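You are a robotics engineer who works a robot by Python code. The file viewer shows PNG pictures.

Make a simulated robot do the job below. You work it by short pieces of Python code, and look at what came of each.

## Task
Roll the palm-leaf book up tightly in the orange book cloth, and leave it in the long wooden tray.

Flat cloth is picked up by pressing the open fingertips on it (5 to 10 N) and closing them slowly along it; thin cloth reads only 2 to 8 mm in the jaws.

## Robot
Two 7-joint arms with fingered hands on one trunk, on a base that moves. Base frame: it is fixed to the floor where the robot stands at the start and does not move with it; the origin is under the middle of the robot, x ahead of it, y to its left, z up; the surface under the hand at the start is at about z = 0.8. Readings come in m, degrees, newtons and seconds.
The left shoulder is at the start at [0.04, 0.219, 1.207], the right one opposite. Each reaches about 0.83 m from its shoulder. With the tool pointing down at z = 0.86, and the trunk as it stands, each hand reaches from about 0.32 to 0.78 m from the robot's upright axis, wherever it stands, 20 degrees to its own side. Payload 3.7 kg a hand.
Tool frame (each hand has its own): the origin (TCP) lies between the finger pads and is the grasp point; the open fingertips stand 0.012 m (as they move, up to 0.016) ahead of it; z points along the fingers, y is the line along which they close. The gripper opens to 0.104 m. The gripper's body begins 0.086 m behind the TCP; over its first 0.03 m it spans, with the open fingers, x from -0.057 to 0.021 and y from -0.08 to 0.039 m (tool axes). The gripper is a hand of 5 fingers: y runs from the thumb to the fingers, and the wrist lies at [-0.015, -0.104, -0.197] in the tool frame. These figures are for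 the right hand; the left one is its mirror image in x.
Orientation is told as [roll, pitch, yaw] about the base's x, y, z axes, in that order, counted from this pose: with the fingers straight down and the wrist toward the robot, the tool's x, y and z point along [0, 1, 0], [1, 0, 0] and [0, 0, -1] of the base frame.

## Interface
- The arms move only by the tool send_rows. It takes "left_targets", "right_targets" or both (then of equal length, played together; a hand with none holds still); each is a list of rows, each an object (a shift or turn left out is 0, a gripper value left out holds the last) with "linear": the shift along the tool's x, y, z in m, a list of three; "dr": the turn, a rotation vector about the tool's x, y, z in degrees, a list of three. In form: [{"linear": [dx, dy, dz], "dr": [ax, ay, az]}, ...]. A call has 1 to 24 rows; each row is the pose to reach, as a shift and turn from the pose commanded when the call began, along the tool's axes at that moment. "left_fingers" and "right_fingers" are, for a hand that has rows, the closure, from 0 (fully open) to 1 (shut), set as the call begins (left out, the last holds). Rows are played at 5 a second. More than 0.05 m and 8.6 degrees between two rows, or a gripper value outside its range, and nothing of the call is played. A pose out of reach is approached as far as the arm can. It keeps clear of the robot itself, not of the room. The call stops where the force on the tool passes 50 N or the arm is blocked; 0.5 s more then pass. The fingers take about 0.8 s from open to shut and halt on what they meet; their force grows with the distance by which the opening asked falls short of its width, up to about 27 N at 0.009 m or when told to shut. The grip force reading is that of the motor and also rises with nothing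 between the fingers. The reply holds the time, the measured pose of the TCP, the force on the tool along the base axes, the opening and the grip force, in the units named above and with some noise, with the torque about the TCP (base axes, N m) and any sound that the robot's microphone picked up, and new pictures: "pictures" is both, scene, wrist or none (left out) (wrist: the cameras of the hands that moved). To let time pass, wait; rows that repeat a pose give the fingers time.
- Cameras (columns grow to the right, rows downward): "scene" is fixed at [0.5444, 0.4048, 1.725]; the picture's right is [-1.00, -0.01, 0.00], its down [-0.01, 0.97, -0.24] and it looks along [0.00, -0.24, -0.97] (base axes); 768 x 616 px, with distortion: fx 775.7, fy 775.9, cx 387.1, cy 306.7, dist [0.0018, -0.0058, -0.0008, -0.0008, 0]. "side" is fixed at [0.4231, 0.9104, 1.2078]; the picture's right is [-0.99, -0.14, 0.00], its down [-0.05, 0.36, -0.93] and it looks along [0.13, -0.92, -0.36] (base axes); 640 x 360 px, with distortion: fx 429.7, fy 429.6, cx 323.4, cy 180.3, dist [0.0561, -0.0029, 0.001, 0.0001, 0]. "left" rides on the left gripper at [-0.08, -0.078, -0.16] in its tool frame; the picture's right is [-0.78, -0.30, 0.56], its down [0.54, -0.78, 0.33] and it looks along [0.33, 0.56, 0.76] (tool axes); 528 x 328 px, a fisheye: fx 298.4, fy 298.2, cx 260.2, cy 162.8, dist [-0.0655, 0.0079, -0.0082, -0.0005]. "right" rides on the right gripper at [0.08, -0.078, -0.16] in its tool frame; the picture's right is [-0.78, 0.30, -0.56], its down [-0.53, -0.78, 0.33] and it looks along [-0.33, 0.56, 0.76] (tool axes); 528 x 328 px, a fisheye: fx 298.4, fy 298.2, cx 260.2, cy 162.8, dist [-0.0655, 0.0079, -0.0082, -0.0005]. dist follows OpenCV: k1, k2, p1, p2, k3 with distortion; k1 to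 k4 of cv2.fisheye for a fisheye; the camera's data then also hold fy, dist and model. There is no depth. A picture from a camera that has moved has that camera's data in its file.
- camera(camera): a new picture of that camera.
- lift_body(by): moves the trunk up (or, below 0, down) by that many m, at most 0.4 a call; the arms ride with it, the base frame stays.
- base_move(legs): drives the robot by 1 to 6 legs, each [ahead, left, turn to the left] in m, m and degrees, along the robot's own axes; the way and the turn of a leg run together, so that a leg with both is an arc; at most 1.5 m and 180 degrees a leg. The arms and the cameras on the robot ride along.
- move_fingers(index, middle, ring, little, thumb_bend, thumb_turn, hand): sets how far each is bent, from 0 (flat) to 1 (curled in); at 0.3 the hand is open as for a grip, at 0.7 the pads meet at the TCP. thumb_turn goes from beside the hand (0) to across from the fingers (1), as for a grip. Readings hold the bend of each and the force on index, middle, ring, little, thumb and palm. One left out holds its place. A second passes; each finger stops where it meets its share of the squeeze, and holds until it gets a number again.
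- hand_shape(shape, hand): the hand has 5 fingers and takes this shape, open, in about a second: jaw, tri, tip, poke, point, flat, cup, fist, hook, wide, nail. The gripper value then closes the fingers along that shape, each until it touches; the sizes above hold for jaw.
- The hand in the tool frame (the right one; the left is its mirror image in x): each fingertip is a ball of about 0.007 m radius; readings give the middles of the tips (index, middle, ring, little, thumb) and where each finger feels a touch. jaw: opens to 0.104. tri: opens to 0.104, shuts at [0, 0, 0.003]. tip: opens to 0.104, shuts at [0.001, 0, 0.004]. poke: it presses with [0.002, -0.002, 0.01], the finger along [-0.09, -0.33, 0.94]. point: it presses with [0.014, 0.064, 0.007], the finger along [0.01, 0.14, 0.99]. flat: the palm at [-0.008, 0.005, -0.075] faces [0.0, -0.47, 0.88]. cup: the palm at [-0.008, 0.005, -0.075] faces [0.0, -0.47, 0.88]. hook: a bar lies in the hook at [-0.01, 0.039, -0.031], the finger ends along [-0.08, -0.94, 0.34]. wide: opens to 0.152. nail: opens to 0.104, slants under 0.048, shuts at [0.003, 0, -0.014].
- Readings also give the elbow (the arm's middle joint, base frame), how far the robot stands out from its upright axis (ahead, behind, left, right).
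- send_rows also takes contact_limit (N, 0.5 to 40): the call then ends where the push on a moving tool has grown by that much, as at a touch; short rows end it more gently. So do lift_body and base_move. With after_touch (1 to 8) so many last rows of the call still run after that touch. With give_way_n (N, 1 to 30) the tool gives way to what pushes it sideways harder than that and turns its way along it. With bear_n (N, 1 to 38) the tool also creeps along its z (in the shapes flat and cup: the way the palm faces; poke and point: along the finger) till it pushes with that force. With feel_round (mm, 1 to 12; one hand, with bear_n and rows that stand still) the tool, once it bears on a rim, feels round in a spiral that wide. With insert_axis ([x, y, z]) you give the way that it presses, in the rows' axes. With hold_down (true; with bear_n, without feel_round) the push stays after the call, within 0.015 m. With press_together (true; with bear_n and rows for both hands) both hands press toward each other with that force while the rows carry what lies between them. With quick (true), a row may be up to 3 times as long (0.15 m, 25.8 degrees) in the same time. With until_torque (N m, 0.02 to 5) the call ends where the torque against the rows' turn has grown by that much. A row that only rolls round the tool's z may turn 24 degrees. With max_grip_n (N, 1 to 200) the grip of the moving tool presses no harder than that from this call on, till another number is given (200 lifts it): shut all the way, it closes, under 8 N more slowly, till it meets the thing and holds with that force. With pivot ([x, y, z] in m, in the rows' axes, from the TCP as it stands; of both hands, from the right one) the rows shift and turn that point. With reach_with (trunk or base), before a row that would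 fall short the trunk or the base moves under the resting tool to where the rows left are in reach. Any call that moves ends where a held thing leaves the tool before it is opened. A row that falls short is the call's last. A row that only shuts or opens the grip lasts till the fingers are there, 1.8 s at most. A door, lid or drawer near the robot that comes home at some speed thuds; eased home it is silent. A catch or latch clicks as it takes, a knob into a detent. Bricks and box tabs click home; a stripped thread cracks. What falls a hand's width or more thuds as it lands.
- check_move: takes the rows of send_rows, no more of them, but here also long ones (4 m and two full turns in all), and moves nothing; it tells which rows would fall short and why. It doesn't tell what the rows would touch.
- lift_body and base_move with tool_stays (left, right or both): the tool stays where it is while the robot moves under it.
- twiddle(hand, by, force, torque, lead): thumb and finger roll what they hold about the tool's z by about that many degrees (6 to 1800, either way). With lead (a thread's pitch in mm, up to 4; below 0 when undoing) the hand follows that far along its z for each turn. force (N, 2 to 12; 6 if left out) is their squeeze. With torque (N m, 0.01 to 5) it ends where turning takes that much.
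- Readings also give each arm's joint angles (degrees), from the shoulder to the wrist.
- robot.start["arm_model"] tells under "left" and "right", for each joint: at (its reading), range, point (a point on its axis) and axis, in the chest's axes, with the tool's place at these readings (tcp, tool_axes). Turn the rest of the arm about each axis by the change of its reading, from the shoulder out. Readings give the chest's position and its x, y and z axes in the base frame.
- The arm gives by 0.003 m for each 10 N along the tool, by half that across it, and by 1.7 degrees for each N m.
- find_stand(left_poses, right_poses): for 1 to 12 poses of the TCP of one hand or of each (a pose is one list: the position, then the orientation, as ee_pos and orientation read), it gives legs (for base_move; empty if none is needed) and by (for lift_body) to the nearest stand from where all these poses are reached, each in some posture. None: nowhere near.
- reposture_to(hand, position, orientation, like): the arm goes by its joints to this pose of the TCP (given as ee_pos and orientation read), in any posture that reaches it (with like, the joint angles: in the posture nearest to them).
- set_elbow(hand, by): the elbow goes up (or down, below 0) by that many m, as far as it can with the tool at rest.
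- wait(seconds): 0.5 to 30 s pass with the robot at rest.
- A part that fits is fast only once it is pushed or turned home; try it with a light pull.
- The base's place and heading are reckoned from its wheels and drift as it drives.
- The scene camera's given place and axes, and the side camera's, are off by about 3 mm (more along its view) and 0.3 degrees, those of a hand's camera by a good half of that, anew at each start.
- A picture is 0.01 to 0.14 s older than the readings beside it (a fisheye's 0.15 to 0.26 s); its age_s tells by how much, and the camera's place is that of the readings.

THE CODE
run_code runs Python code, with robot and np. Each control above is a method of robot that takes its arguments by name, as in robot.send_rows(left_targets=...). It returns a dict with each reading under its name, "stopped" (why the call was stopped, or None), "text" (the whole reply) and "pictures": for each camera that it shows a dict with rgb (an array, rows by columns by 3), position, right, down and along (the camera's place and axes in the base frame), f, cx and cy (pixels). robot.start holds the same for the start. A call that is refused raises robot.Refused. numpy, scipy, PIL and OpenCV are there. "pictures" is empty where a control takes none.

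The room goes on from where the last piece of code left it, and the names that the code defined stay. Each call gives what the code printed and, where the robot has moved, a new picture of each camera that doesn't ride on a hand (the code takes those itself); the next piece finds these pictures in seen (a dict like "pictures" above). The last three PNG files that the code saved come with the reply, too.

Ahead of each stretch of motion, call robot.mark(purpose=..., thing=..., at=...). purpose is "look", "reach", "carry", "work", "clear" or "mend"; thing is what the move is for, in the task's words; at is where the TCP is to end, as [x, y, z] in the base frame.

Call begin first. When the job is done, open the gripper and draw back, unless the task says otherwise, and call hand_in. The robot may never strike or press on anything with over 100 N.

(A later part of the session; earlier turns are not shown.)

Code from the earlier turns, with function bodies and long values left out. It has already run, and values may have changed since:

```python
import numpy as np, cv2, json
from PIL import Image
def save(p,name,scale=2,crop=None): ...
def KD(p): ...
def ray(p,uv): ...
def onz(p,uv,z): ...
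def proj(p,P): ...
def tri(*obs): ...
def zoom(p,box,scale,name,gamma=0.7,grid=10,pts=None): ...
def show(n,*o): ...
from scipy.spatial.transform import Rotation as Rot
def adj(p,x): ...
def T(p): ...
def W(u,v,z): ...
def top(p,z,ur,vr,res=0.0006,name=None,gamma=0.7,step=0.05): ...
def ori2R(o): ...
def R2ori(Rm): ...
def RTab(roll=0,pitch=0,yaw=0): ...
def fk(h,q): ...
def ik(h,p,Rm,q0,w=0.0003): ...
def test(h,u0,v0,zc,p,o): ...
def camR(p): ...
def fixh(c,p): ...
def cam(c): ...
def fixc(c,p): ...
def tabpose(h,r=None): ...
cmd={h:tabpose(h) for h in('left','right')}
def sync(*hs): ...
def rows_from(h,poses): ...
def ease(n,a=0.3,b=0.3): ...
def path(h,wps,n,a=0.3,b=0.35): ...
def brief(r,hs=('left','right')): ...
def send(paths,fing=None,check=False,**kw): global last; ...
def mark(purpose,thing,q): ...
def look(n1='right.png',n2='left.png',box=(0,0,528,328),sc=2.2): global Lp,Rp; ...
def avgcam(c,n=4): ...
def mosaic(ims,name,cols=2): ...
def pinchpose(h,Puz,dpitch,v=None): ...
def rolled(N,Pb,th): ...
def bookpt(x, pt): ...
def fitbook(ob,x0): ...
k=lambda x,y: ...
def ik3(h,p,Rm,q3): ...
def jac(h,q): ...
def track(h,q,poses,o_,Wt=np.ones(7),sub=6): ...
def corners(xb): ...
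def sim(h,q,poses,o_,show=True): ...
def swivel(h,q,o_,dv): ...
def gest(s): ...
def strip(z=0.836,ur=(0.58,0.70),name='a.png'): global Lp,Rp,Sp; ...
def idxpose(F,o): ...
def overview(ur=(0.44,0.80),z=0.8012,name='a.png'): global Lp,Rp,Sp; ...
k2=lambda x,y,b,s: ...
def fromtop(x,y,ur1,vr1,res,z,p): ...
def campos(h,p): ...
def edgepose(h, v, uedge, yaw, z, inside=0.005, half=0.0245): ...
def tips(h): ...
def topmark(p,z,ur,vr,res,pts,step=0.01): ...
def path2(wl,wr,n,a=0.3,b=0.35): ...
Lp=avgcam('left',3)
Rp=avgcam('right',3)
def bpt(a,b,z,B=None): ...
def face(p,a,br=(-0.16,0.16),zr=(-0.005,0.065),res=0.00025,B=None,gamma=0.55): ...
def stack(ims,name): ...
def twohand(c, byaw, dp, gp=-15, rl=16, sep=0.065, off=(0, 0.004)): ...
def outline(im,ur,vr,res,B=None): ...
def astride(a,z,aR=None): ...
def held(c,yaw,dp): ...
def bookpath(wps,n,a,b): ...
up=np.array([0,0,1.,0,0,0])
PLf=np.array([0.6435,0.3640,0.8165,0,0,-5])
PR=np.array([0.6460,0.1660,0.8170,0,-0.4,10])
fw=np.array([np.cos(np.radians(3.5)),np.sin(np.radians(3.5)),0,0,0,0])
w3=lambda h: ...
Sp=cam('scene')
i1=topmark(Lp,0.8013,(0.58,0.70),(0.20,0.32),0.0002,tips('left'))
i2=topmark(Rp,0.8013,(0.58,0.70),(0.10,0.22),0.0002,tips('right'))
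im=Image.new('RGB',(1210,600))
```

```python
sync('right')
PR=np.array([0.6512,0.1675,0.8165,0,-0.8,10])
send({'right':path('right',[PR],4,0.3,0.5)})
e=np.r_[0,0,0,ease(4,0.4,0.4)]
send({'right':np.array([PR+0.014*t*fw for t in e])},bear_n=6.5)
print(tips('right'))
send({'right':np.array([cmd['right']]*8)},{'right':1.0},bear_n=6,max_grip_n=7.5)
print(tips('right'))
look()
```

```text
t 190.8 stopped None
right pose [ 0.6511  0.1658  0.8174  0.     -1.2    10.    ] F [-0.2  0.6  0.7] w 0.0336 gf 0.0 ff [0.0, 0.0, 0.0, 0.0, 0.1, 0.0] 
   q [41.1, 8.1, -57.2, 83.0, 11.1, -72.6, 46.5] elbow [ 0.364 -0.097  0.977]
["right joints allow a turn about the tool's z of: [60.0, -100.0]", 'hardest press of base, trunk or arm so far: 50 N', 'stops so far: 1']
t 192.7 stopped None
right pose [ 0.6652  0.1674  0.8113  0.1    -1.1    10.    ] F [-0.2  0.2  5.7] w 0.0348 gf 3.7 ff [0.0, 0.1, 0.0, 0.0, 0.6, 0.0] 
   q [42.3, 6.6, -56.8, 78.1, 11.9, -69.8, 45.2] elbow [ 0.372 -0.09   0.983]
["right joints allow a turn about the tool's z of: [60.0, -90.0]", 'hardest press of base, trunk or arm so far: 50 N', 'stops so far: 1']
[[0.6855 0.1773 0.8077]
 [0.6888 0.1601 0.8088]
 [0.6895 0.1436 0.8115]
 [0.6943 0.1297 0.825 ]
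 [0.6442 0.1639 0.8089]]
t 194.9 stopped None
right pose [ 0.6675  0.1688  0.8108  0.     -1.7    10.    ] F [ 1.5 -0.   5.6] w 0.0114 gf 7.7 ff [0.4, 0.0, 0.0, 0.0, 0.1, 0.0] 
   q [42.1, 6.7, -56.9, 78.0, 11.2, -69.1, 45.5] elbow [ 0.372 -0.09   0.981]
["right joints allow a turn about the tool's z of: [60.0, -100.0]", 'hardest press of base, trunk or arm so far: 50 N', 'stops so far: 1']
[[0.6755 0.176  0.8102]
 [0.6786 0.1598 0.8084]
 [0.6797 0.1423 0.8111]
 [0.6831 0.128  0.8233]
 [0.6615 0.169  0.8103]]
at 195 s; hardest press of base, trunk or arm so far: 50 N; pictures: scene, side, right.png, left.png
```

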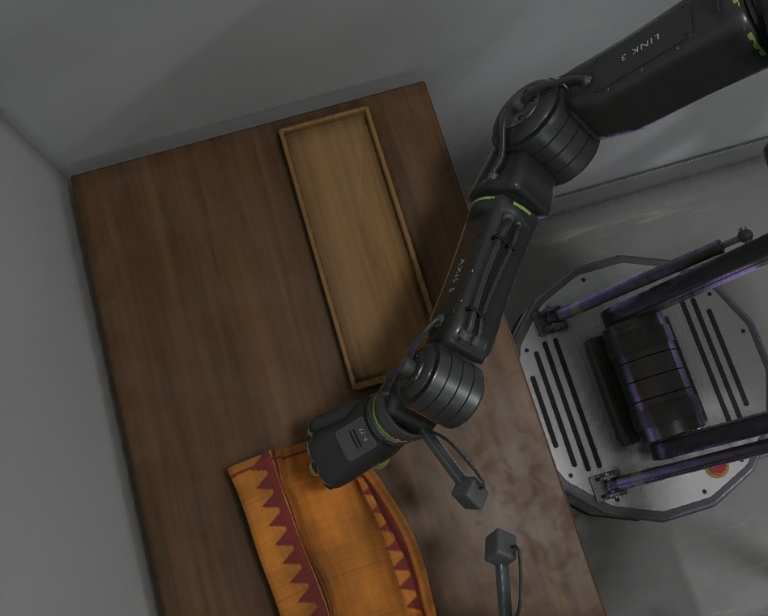

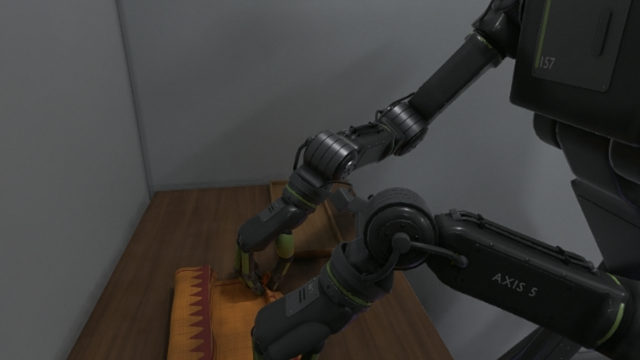

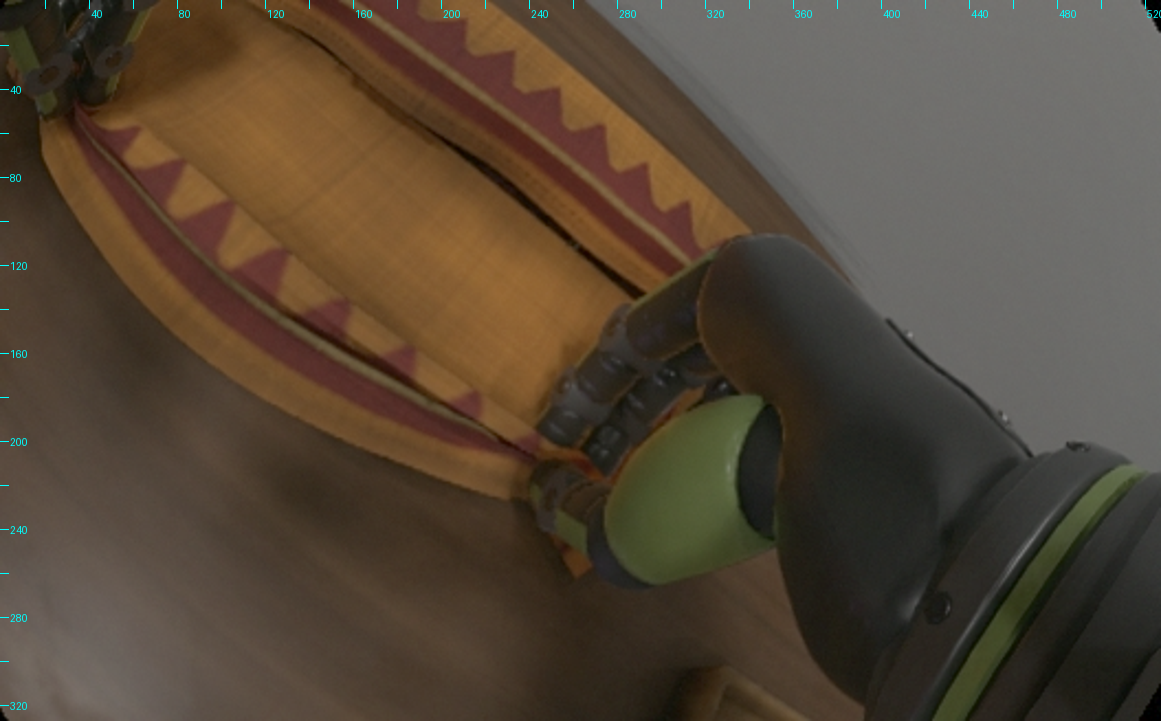

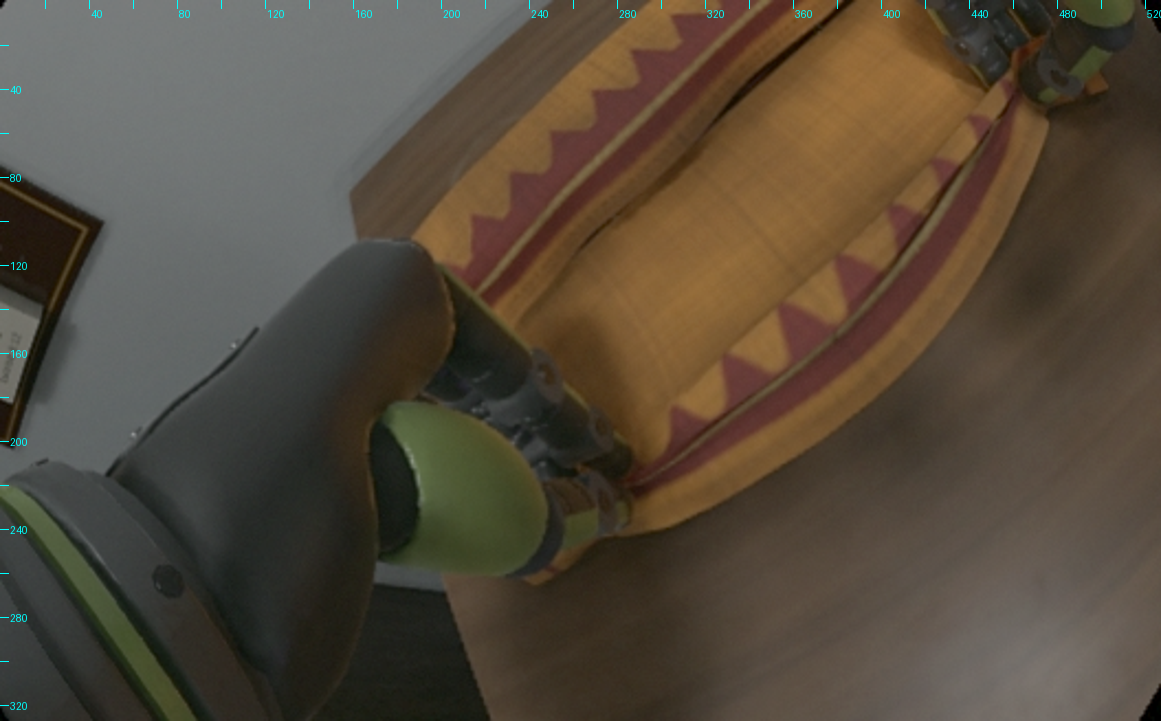

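```python
mark('work','orange book cloth',[0.70,0.17,0.868,0,0,10])
sync('left','right')
cl=cmd['left'].copy();cr_=cmd['right'].copy()
dr_=[(0.0003,0.0012),(0.0006,0.003),(0.001,0.005),(0.0015,0.008),(0.003,0.014),(0.007,0.025),(0.014,0.039),(0.023,0.051),(0.029,0.057),(0.031,0.059)]
dl_=[(0,0),(0,0),(0,0),(0.0005,0.001),(0.002,0.005),(0.007,0.015),(0.015,0.029),(0.025,0.041),(0.032,0.047),(0.034,0.049)]
send({'left':np.array([cl+a*fw+b*up for a,b in dl_]),'right':np.array([cr_+a*fw+b*up for a,b in dr_])},{'right':1.0},max_grip_n=9)
print(tips('left'),tips('right'))
look();Sp=cam('scene');top(Sp,0.8345,(0.60,0.86),(0.08,0.42),0.0003,'a.png',step=0.02,gamma=0.6)
```

```text
t 197.6 stopped None
left pose [ 0.6806  0.3675  0.8689 -0.1    -0.1    -5.1   ] F [-0.2  0.5  0.1] w 0.0001 gf 8.9 ff [0.1, 0.0, 0.1, 0.1, 0.1, 0.1] 
   q [28.4, 19.4, -15.6, 94.5, 18.9, -80.0, 12.4] elbow [0.314 0.47  0.953]
right pose [ 0.6963  0.1692  0.867   0.     -1.3     9.9   ] F [ 1.1 -0.2  0.5] w 0.002 gf 8.6 ff [0.0, 0.1, 0.0, 0.0, 0.0, 0.0] 
   q [48.8, 4.5, -53.5, 75.9, 15.9, -74.0, 41.2] elbow [ 0.394 -0.08   1.008]
["left joints allow a turn about the tool's z of: [110.0, -140.0]", "right joints allow a turn about the tool's z of: [60.0, -90.0]", 'hardest press of base, trunk or arm so far: 50 N', 'stops so far: 1']
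[[0.683  0.3614 0.8654]
 [0.6823 0.378  0.8651]
 [0.6815 0.3945 0.8686]
 [0.6861 0.4099 0.8815]
 [0.672  0.3689 0.8649]] [[0.7027 0.1763 0.863 ]
 [0.7033 0.1592 0.8643]
 [0.702  0.1415 0.867 ]
 [0.7064 0.1278 0.8789]
 [0.6914 0.1688 0.8658]]
at 198 s; hardest press of base, trunk or arm so far: 50 N; pictures: scene, side, right.png, left.png, a.png
```

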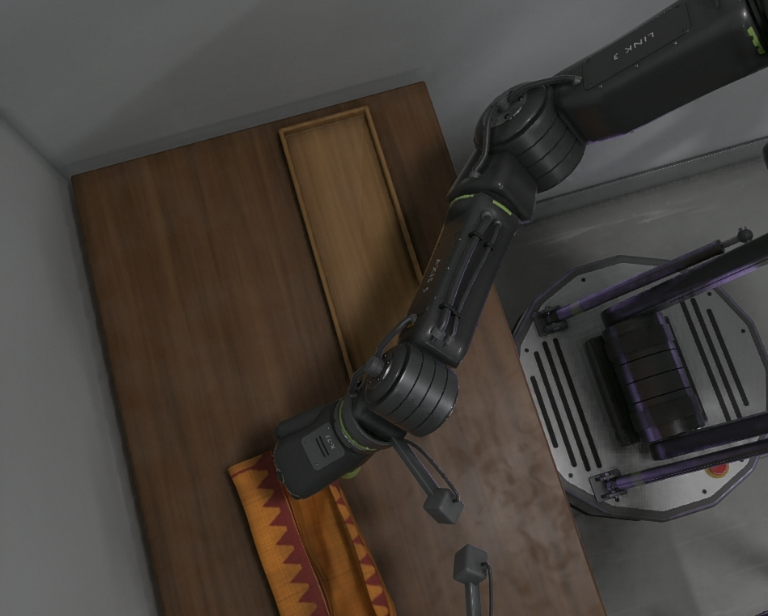

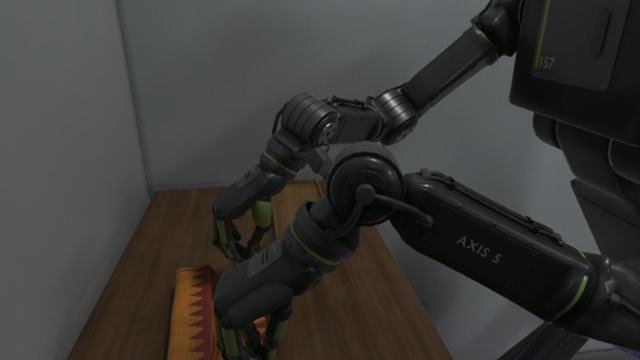

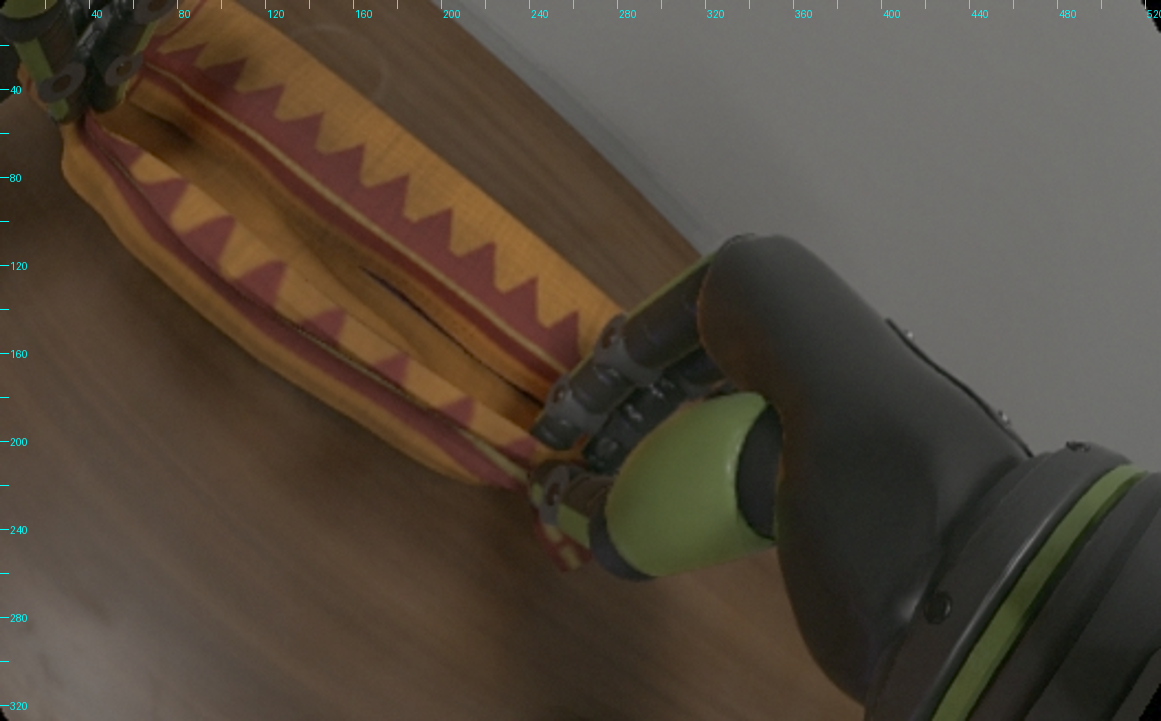

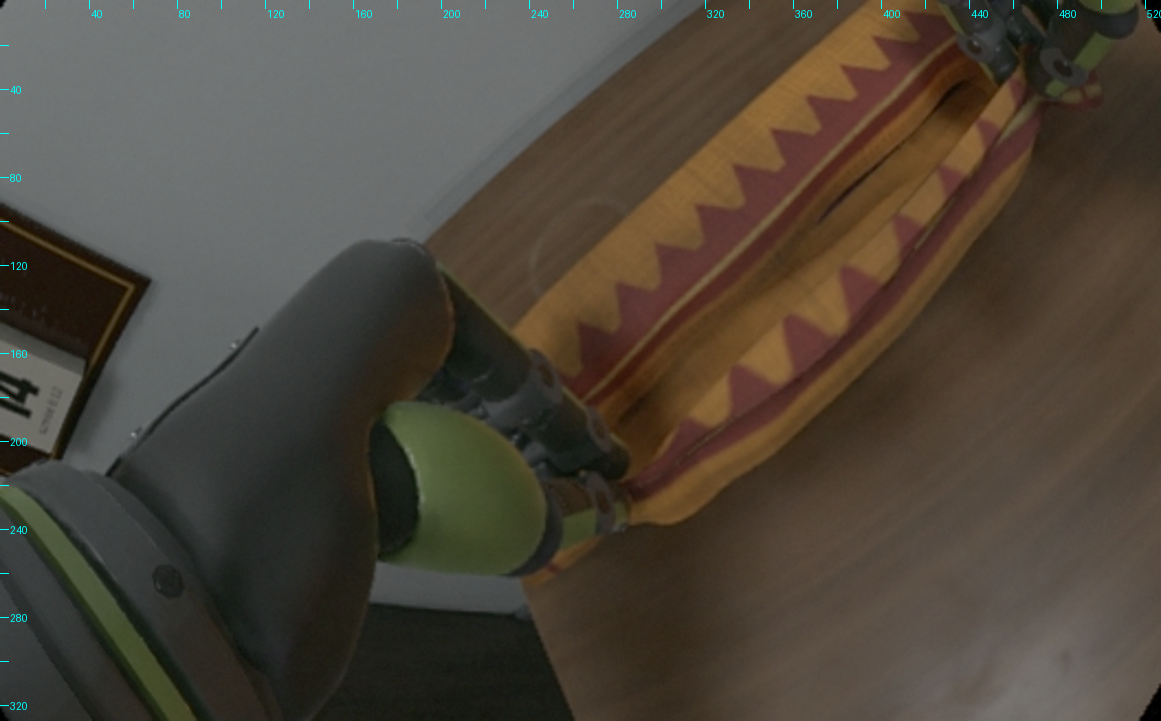

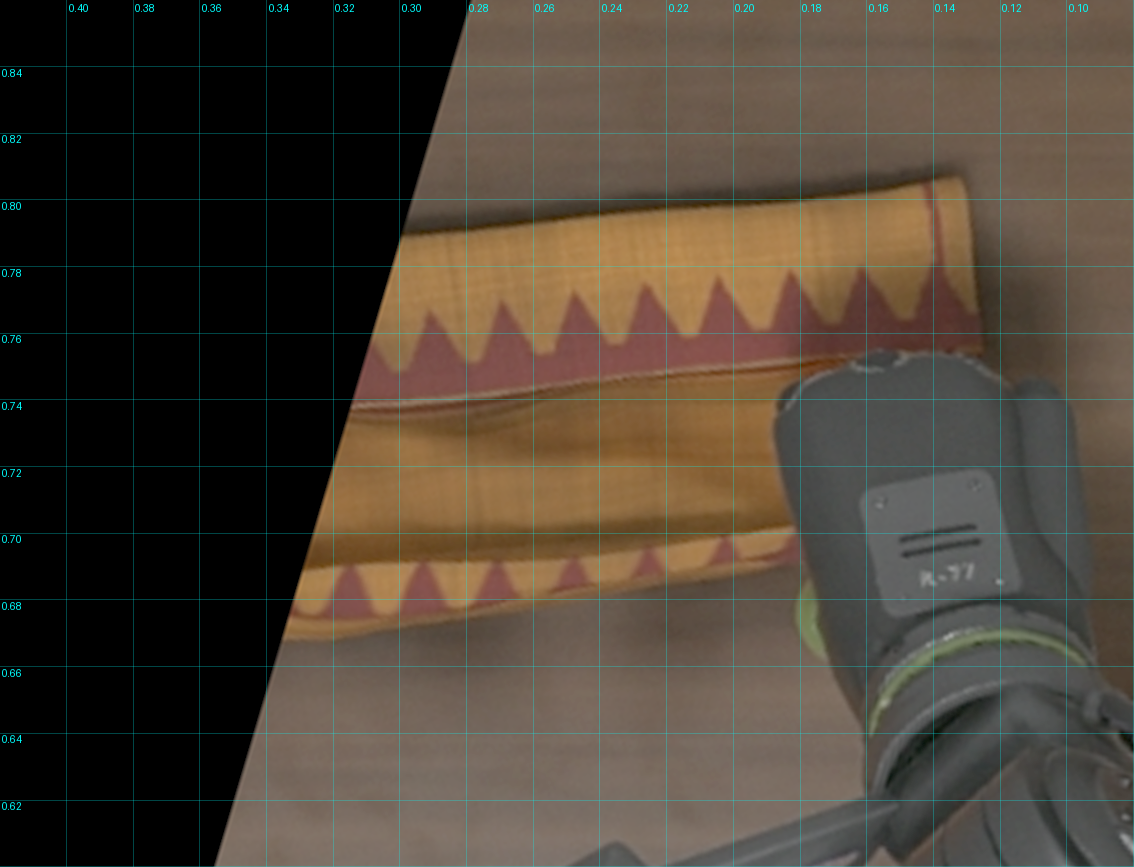

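```python
mark('mend','orange book cloth',[0.632,0.365,0.815,0,0,-5])
sync('left','right')
wl=[[0.661,0.3668,0.852,0,0,-5],[0.649,0.366,0.836,0,0,-5],[0.6465,0.3658,0.8175,0,0,-5]]
wr=[[0.682,0.169,0.850,0,-1,10],[0.672,0.1688,0.834,0,-1,10],[0.670,0.1688,0.8165,0,-1,10]]
send(path2(wl,wr,9,0.3,0.45))
look()
```

```text
t 199.9 stopped None
left pose [ 0.6449  0.3671  0.8171 -0.2     0.2    -4.7   ] F [ 0.8 -0.6  0.6] w 0.0001 gf 9.1 ff [0.1, 0.0, 0.0, 0.1, 0.1, 0.0] 
   q [19.2, 20.0, -15.7, 97.5, 16.3, -74.1, 14.0] elbow [0.272 0.472 0.934]
right pose [ 0.6709  0.1697  0.8148  0.     -1.3     9.9   ] F [ 0.7  0.7 -0.2] w 0.002 gf 8.7 ff [0.1, 0.0, 0.1, 0.1, 0.0, 0.0] 
   q [42.4, 5.8, -55.6, 77.3, 11.4, -69.9, 44.1] elbow [ 0.373 -0.085  0.983]
["left joints allow a turn about the tool's z of: [130.0, -150.0]", "right joints allow a turn about the tool's z of: [60.0, -90.0]", 'hardest press of base, trunk or arm so far: 50 N', 'stops so far: 1']
at 200 s; hardest press of base, trunk or arm so far: 50 N; pictures: scene, side, right.png, left.png
```

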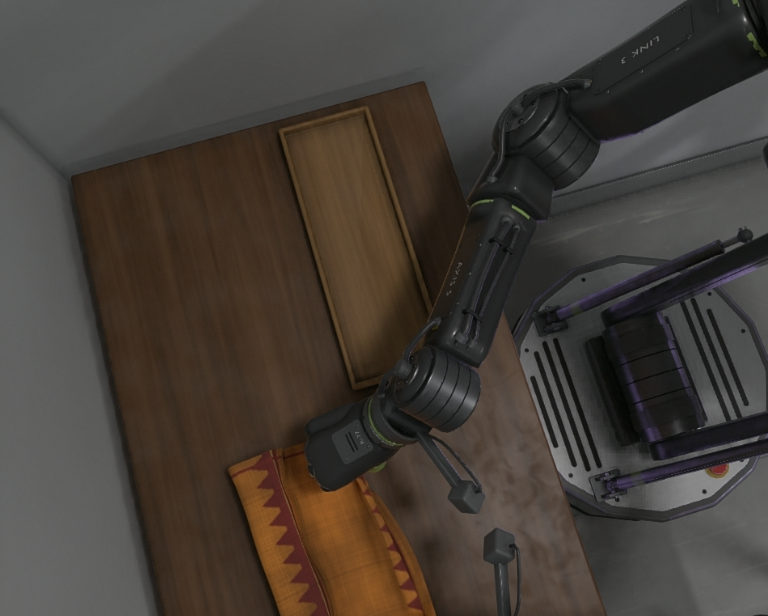

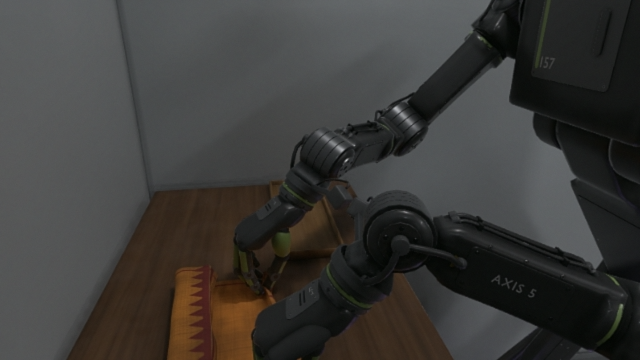

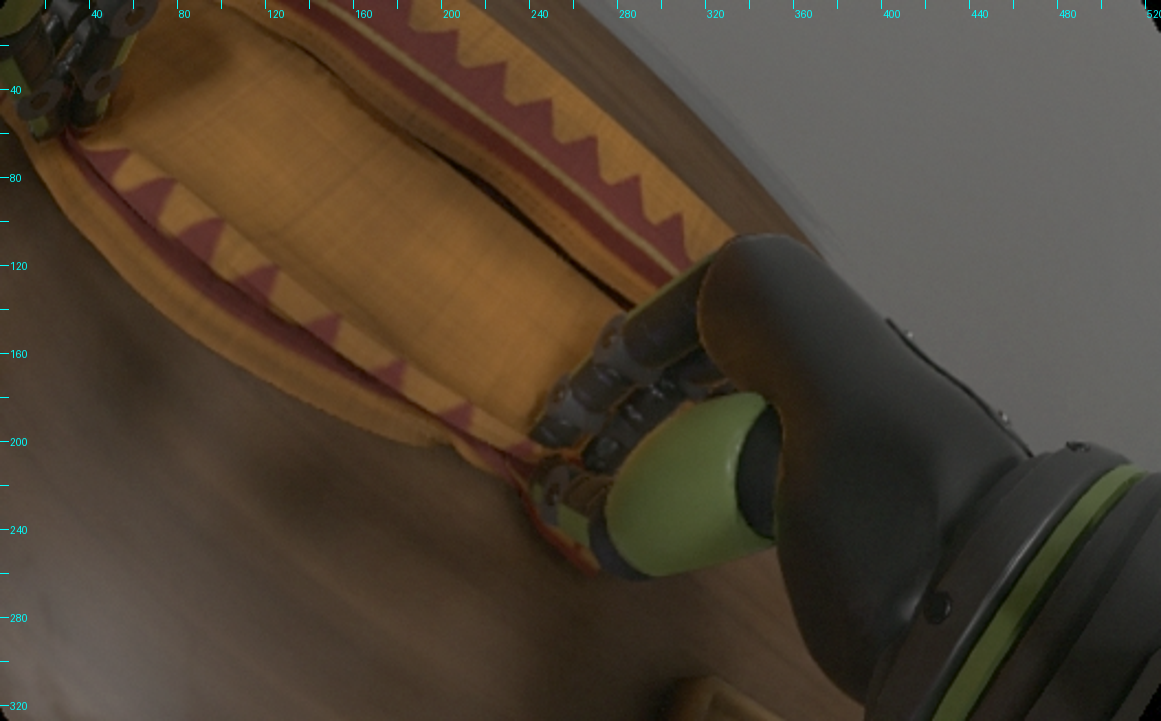

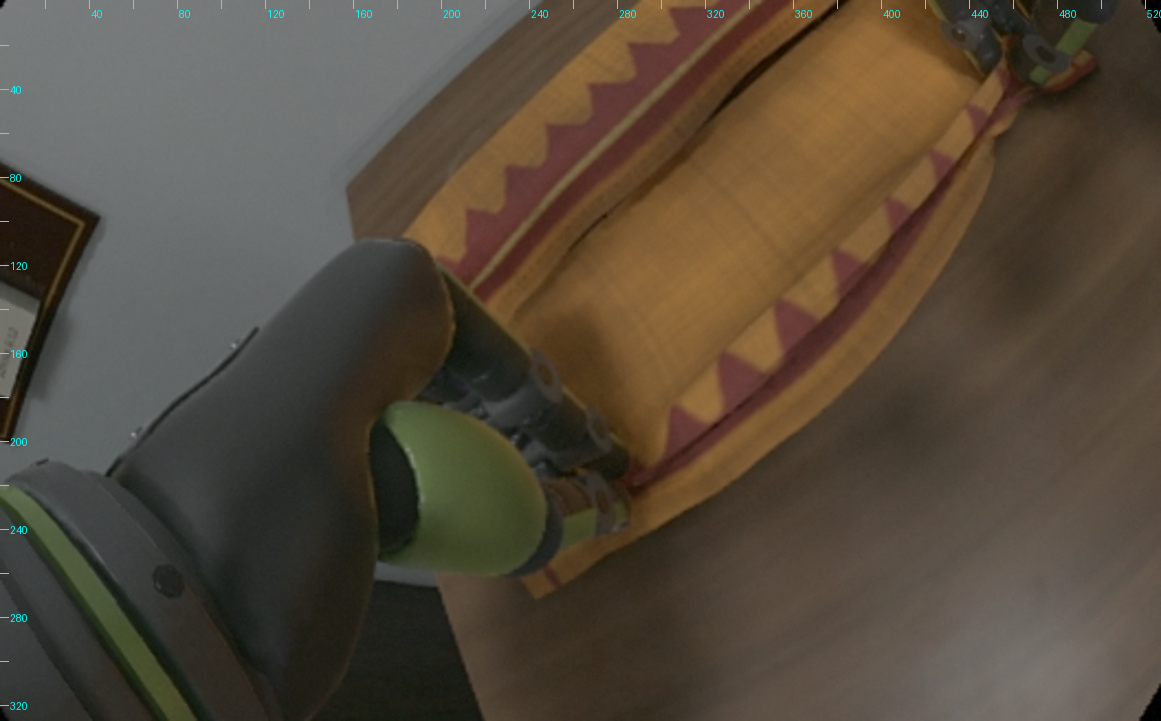

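```python
sync('right')
send({'right':path('right',[[0.6735,0.1697,0.832,0,-1,10],[0.680,0.170,0.848,0,-1,10],[0.688,0.1703,0.840,0,-1,10],[0.701,0.171,0.823,0,-1,10],[0.704,0.171,0.8165,0,-1,10]],9,0.25,0.35)})
look()
```

```text
t 202.1 stopped None
right pose [ 0.7037  0.1712  0.8174  0.2    -0.7    10.    ] F [-0.2  0.3  0.4] w 0.002 gf 9.2 ff [0.1, 0.1, 0.0, 0.0, 0.1, 0.0] 
   q [47.0, 3.0, -55.2, 67.5, 14.7, -65.7, 41.3] elbow [ 0.392 -0.07   1.   ]
["right joints allow a turn about the tool's z of: [50.0, -70.0]", 'hardest press of base, trunk or arm so far: 50 N', 'stops so far: 1']
at 202 s; hardest press of base, trunk or arm so far: 50 N; pictures: scene, side, right.png, left.png
```

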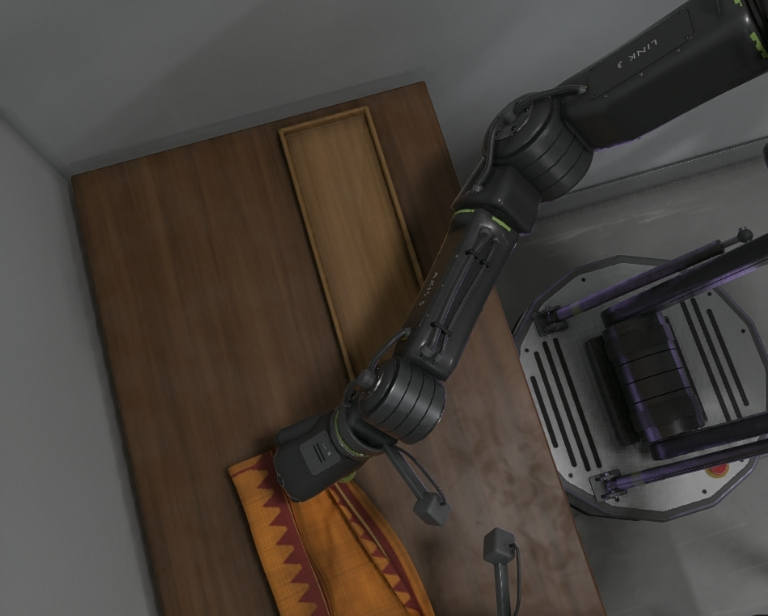

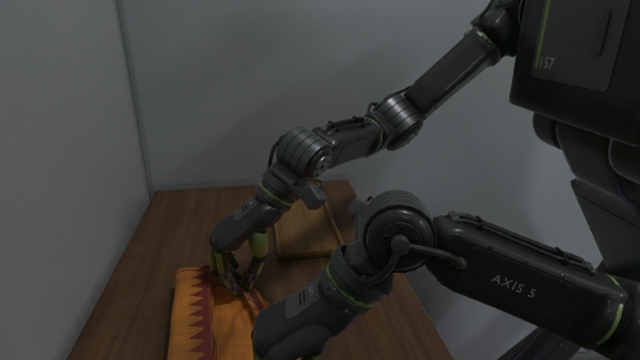

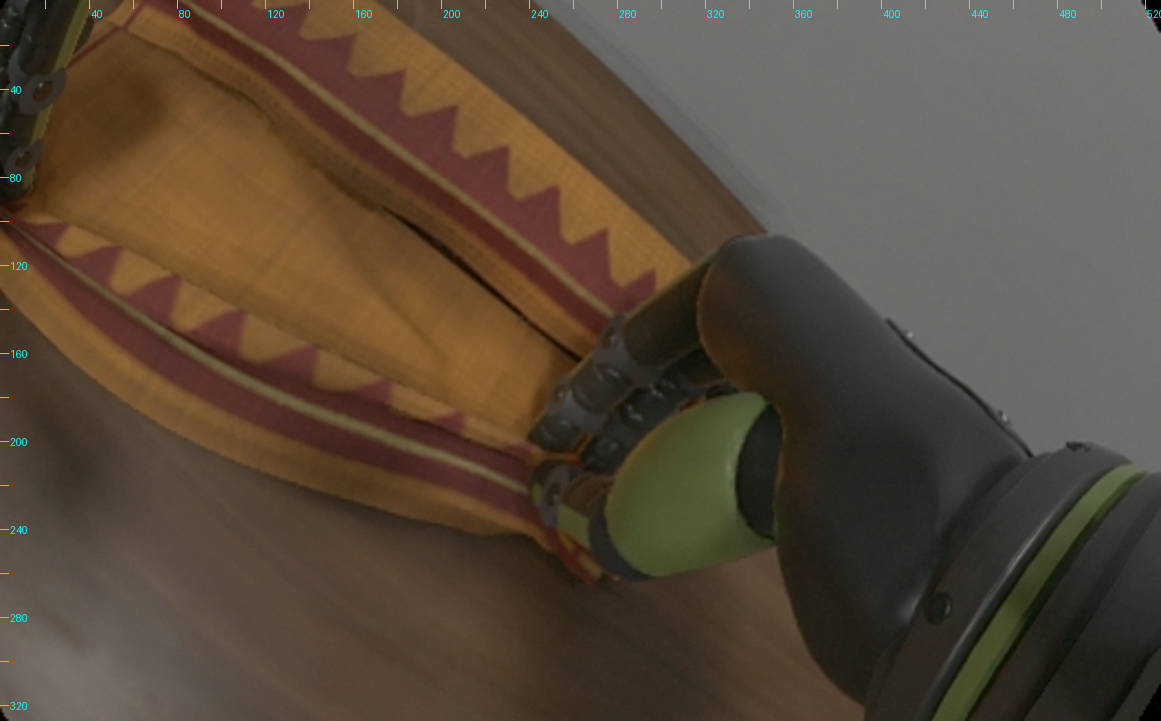

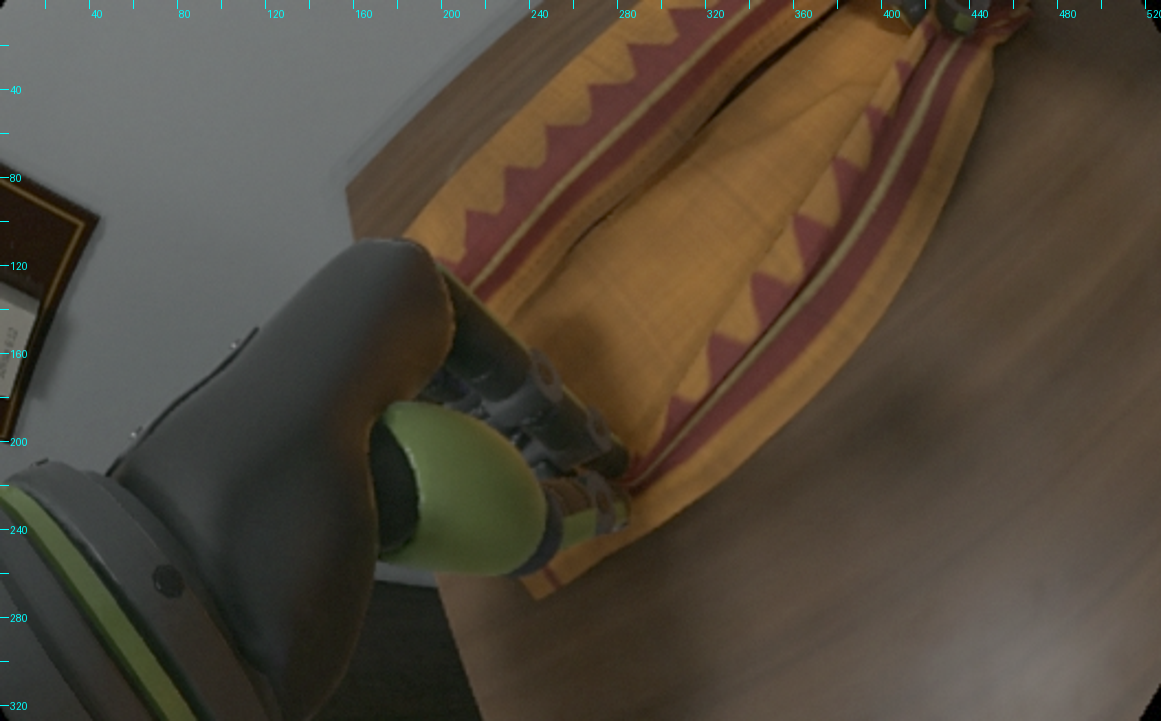

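```python
sync('left','right')
cl=cmd['left'].copy();cr_=cmd['right'].copy()
send({'left':np.array([cl+[0,0,-0.001,0,-1.5,0],cl+[0,0,-0.002,0,-3,0],cl+[0,0,-0.002,0,-4,0]]),'right':np.array([cr_+[0,0,-0.001,0,-1.5,0],cr_+[0,0,-0.002,0,-3,0],cr_+[0,0,-0.002,0,-4,0]])},bear_n=2.5)
e=ease(9,0.3,0.4)
send({'left':np.array([cmd['left']-0.004*t*fw+[0,0,0,0,-2*t,0] for t in e]),'right':np.array([cmd['right']-0.051*t*fw+[0,0,0,0,-2*t,0] for t in e])},{'left':0.72,'right':0.73},bear_n=2.5)
print(tips('left'),tips('right'))
look();Sp=cam('scene');top(Sp,0.8013,(0.58,0.84),(0.08,0.42),0.0003,'a.png',step=0.02,gamma=0.6)
```

```text
t 203.2 stopped None
left pose [ 0.6469  0.3663  0.8131 -0.2    -3.8    -4.7   ] F [ 0.4 -1.2  2.2] w 0.0001 gf 9.2 ff [0.1, 0.0, 0.0, 0.1, 2.1, 0.1] 
   q [16.3, 20.2, -15.2, 99.0, 14.8, -69.1, 14.5] elbow [0.256 0.476 0.928]
right pose [ 0.7043  0.1717  0.8128  0.     -4.8    10.1   ] F [0.3 1.6 1. ] w 0.002 gf 8.6 ff [0.1, 0.1, 0.0, 0.1, 0.0, 0.1] 
   q [44.8, 4.1, -56.1, 69.7, 10.2, -62.6, 44.1] elbow [ 0.383 -0.078  0.994]
["left joints allow a turn about the tool's z of: [150.0, -170.0]", "right joints allow a turn about the tool's z of: [50.0, -80.0]", 'hardest press of base, trunk or arm so far: 50 N', 'stops so far: 1']
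t 205.5 stopped None
left pose [ 0.6416  0.3651  0.8151 -0.1    -5.7    -4.6   ] F [-1.6  0.3  4.1] w 0.0287 gf 0.0 ff [0.0, 0.0, 0.0, 0.0, 2.0, 0.0] 
   q [14.2, 20.5, -14.9, 101.1, 13.6, -67.2, 15.1] elbow [0.251 0.474 0.927]
right pose [ 0.6522  0.1669  0.812  -0.3    -6.7    10.3   ] F [-0.2 -0.9  1.7] w 0.0252 gf 2.2 ff [0.0, 0.0, 0.0, 0.0, 0.1, 0.1] 
   q [37.8, 9.0, -57.2, 85.0, 4.5, -68.2, 48.2] elbow [ 0.354 -0.105  0.966]
["left joints allow a turn about the tool's z of: [190.0, -80.0]", "right joints allow a turn about the tool's z of: [60.0, -120.0]", 'hardest press of base, trunk or arm so far: 50 N', 'stops so far: 1']
[[0.6631 0.3575 0.8136]
 [0.6646 0.3749 0.8138]
 [0.6655 0.3913 0.817 ]
 [0.6675 0.4062 0.8288]
 [0.6183 0.3671 0.8099]] [[0.6674 0.1759 0.8107]
 [0.6716 0.1591 0.8109]
 [0.6722 0.1423 0.8127]
 [0.675  0.1272 0.8258]
 [0.6388 0.1646 0.8091]]
at 206 s; hardest press of base, trunk or arm so far: 50 N; pictures: scene, side, right.png, left.png, a.png
```

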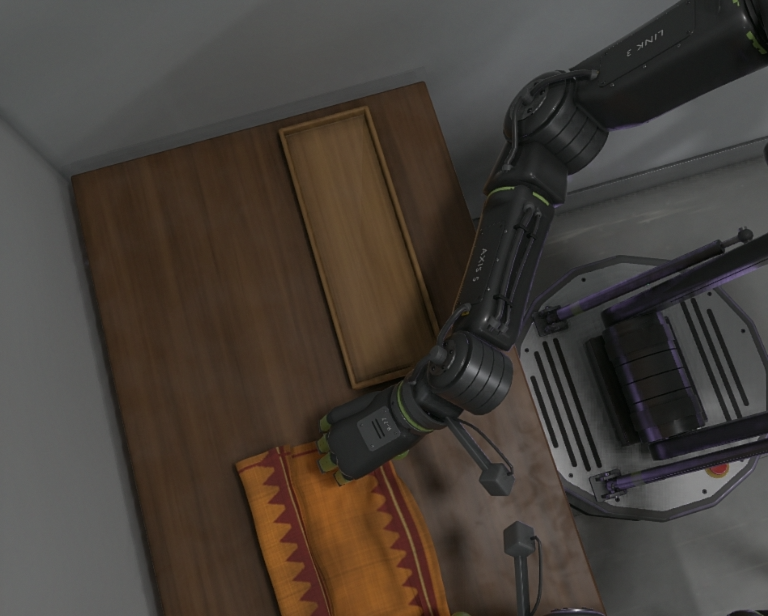

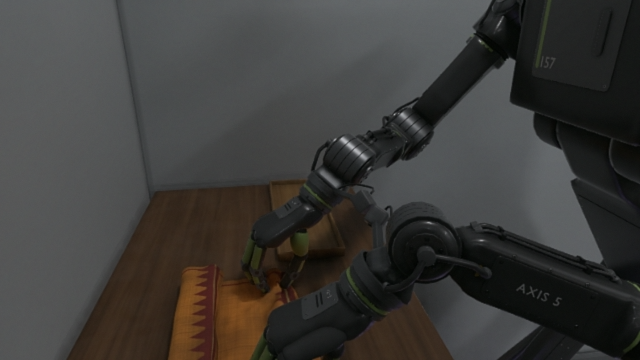

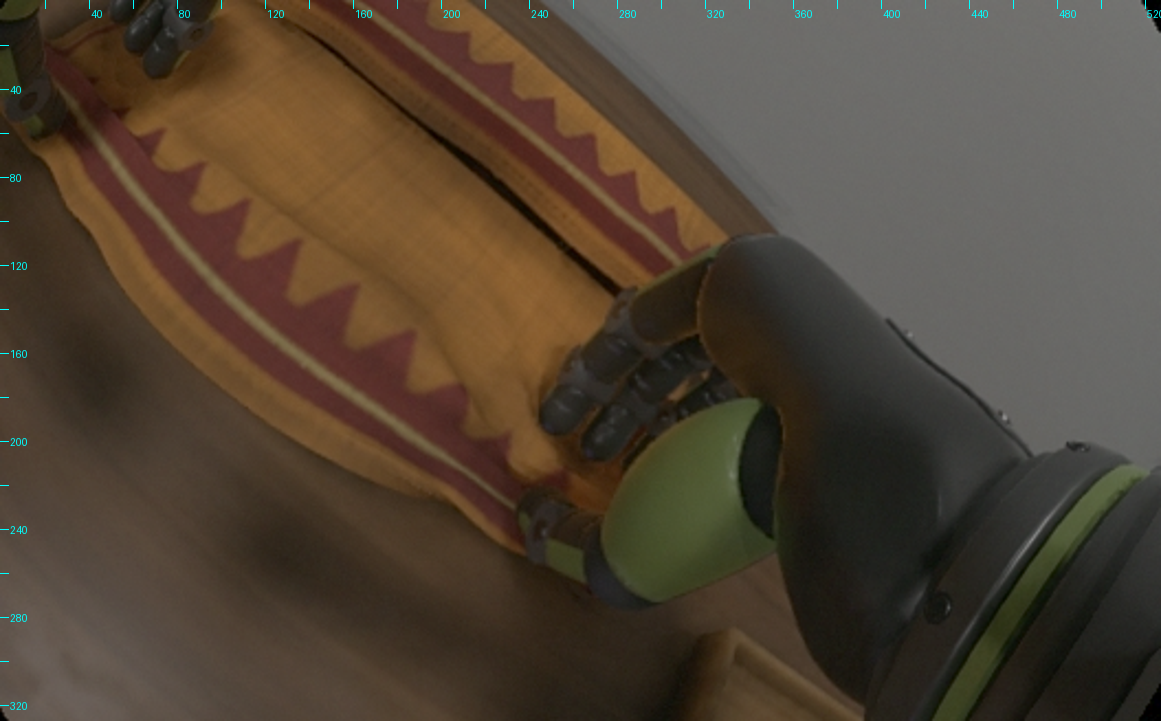

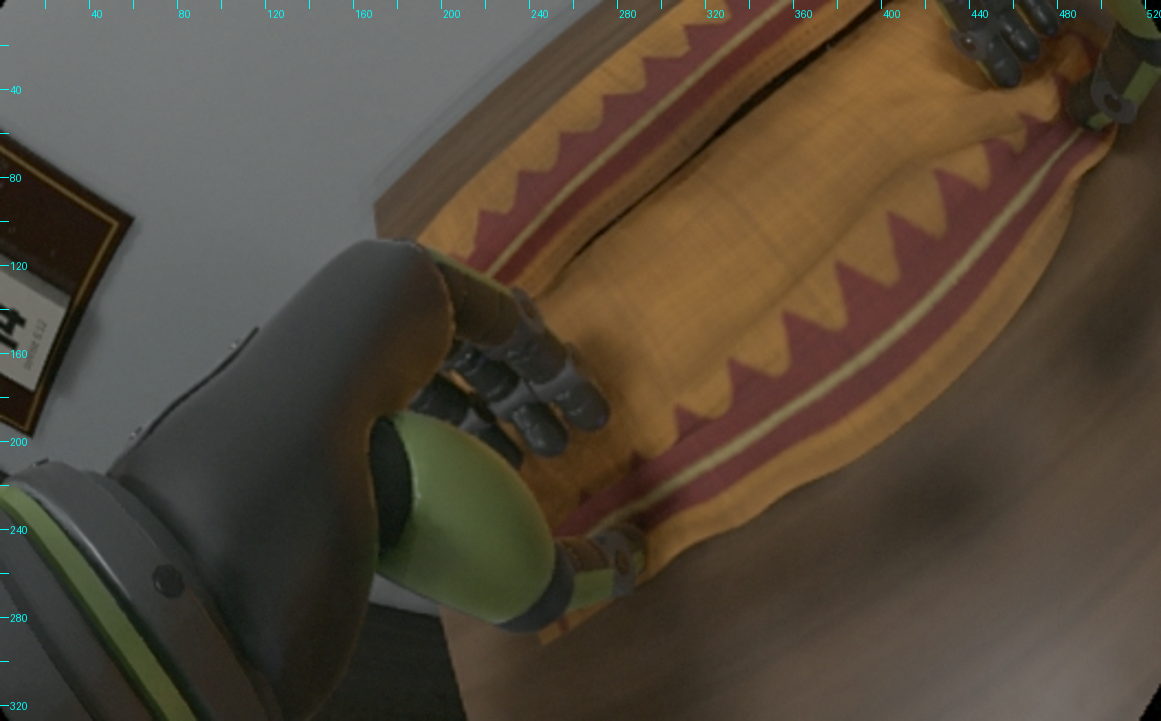

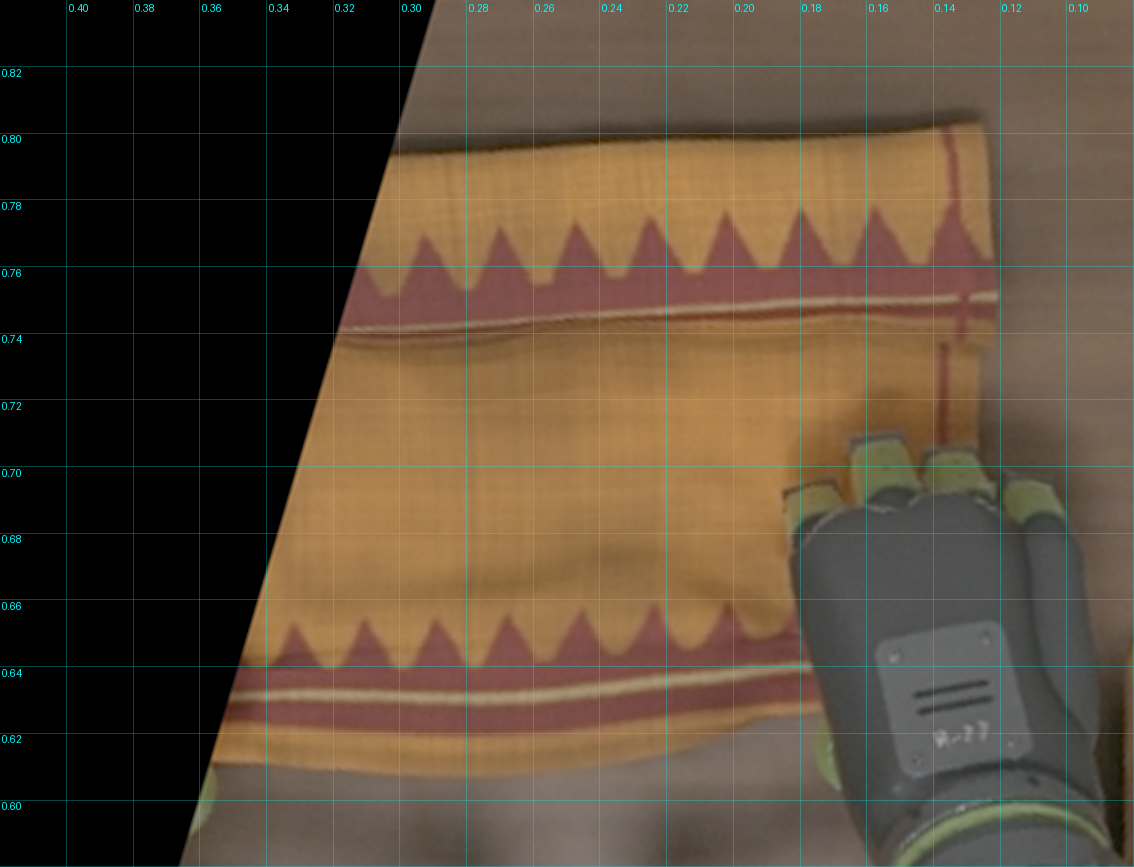

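```python
sync('right')
def about(pose,pt,dp,shift=(0,0,0)):
    # turn the pose by dp degrees about the table-frame axis across 'fw' through pt
    ax=np.cross([0,0,1.],fw[:3]);Rm=Rot.from_rotvec(np.radians(dp)*ax).as_matrix()
    return np.r_[pt+Rm@(pose[:3]-pt)+np.array(shift),R2ori(Rm@ori2R(pose[3:]))]
th=tips('right')[4]
rows=[about(cmd['right'],th,dp,-d*fw[:3]) for dp,d in ((-2,0),(-5,0.0005),(-8,0.002),(-10,0.005),(-10,0.008),(-10,0.010))]
send({'right':np.array(rows)},bear_n=2.5)
print(tips('right'))
sync('left','right')
mark('clear','orange book cloth',[0.62,0.05,0.90,0,-5,5])
wl=[cmd['left']+[0,0,0.012,0,0,0],[0.66,0.345,0.862,0,-4,-2],[0.70,0.305,0.872,0,-1,2]]
wr=[cmd['right']+[0,0,0.012,0,0,0],[0.643,0.135,0.860,0,-12,8],[0.62,0.04,0.885,0,-5,5]]
P2=path2(wl,wr,10,0.35,0.4)
print([round(np.linalg.norm(campos('left',x)-campos('right',y)),3) for x,y in zip(P2['left'],P2['right'])])
send(P2,check=True)
```

```text
t 207.0 stopped None
right pose [  0.6445   0.1663   0.8156  -1.3    -16.8     10.6   ] F [ 1.5 -0.2  4. ] w 0.0217 gf 0.8 ff [0.0, 0.0, 0.1, 0.1, 1.9, 0.0] 
   q [32.2, 11.4, -59.2, 91.1, -9.4, -63.7, 54.6] elbow [ 0.327 -0.117  0.948]
["right joints allow a turn about the tool's z of: [50.0, -160.0]", 'hardest press of base, trunk or arm so far: 50 N', 'stops so far: 1']
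[[0.6619 0.1757 0.8166]
 [0.6626 0.1579 0.8174]
 [0.6598 0.1412 0.8185]
 [0.6608 0.1258 0.8324]
 [0.6306 0.1636 0.8096]]
[np.float64(0.077), np.float64(0.077), np.float64(0.078), np.float64(0.082), np.float64(0.091), np.float64(0.105), np.float64(0.123), np.float64(0.138), np.float64(0.147), np.float64(0.149)]
left max step 0.020382823710650446 1.6549904499919152
right max step 0.02571396667392447 3.0206662832109448
every row is in reach
left fingertips at the last pose, as now bent (base frame): [[0.599, 0.503, 0.867], [0.593, 0.519, 0.867], [0.588, 0.535, 0.871], [0.584, 0.55, 0.883], [0.555, 0.495, 0.867]]
right fingertips at the last pose, as now bent (base frame): [[0.592, 0.237, 0.88], [0.596, 0.22, 0.881], [0.598, 0.202, 0.882], [0.605, 0.189, 0.895], [0.563, 0.219, 0.879]]
at 207 s; hardest press of base, trunk or arm so far: 50 N; pictures: scene, side
```

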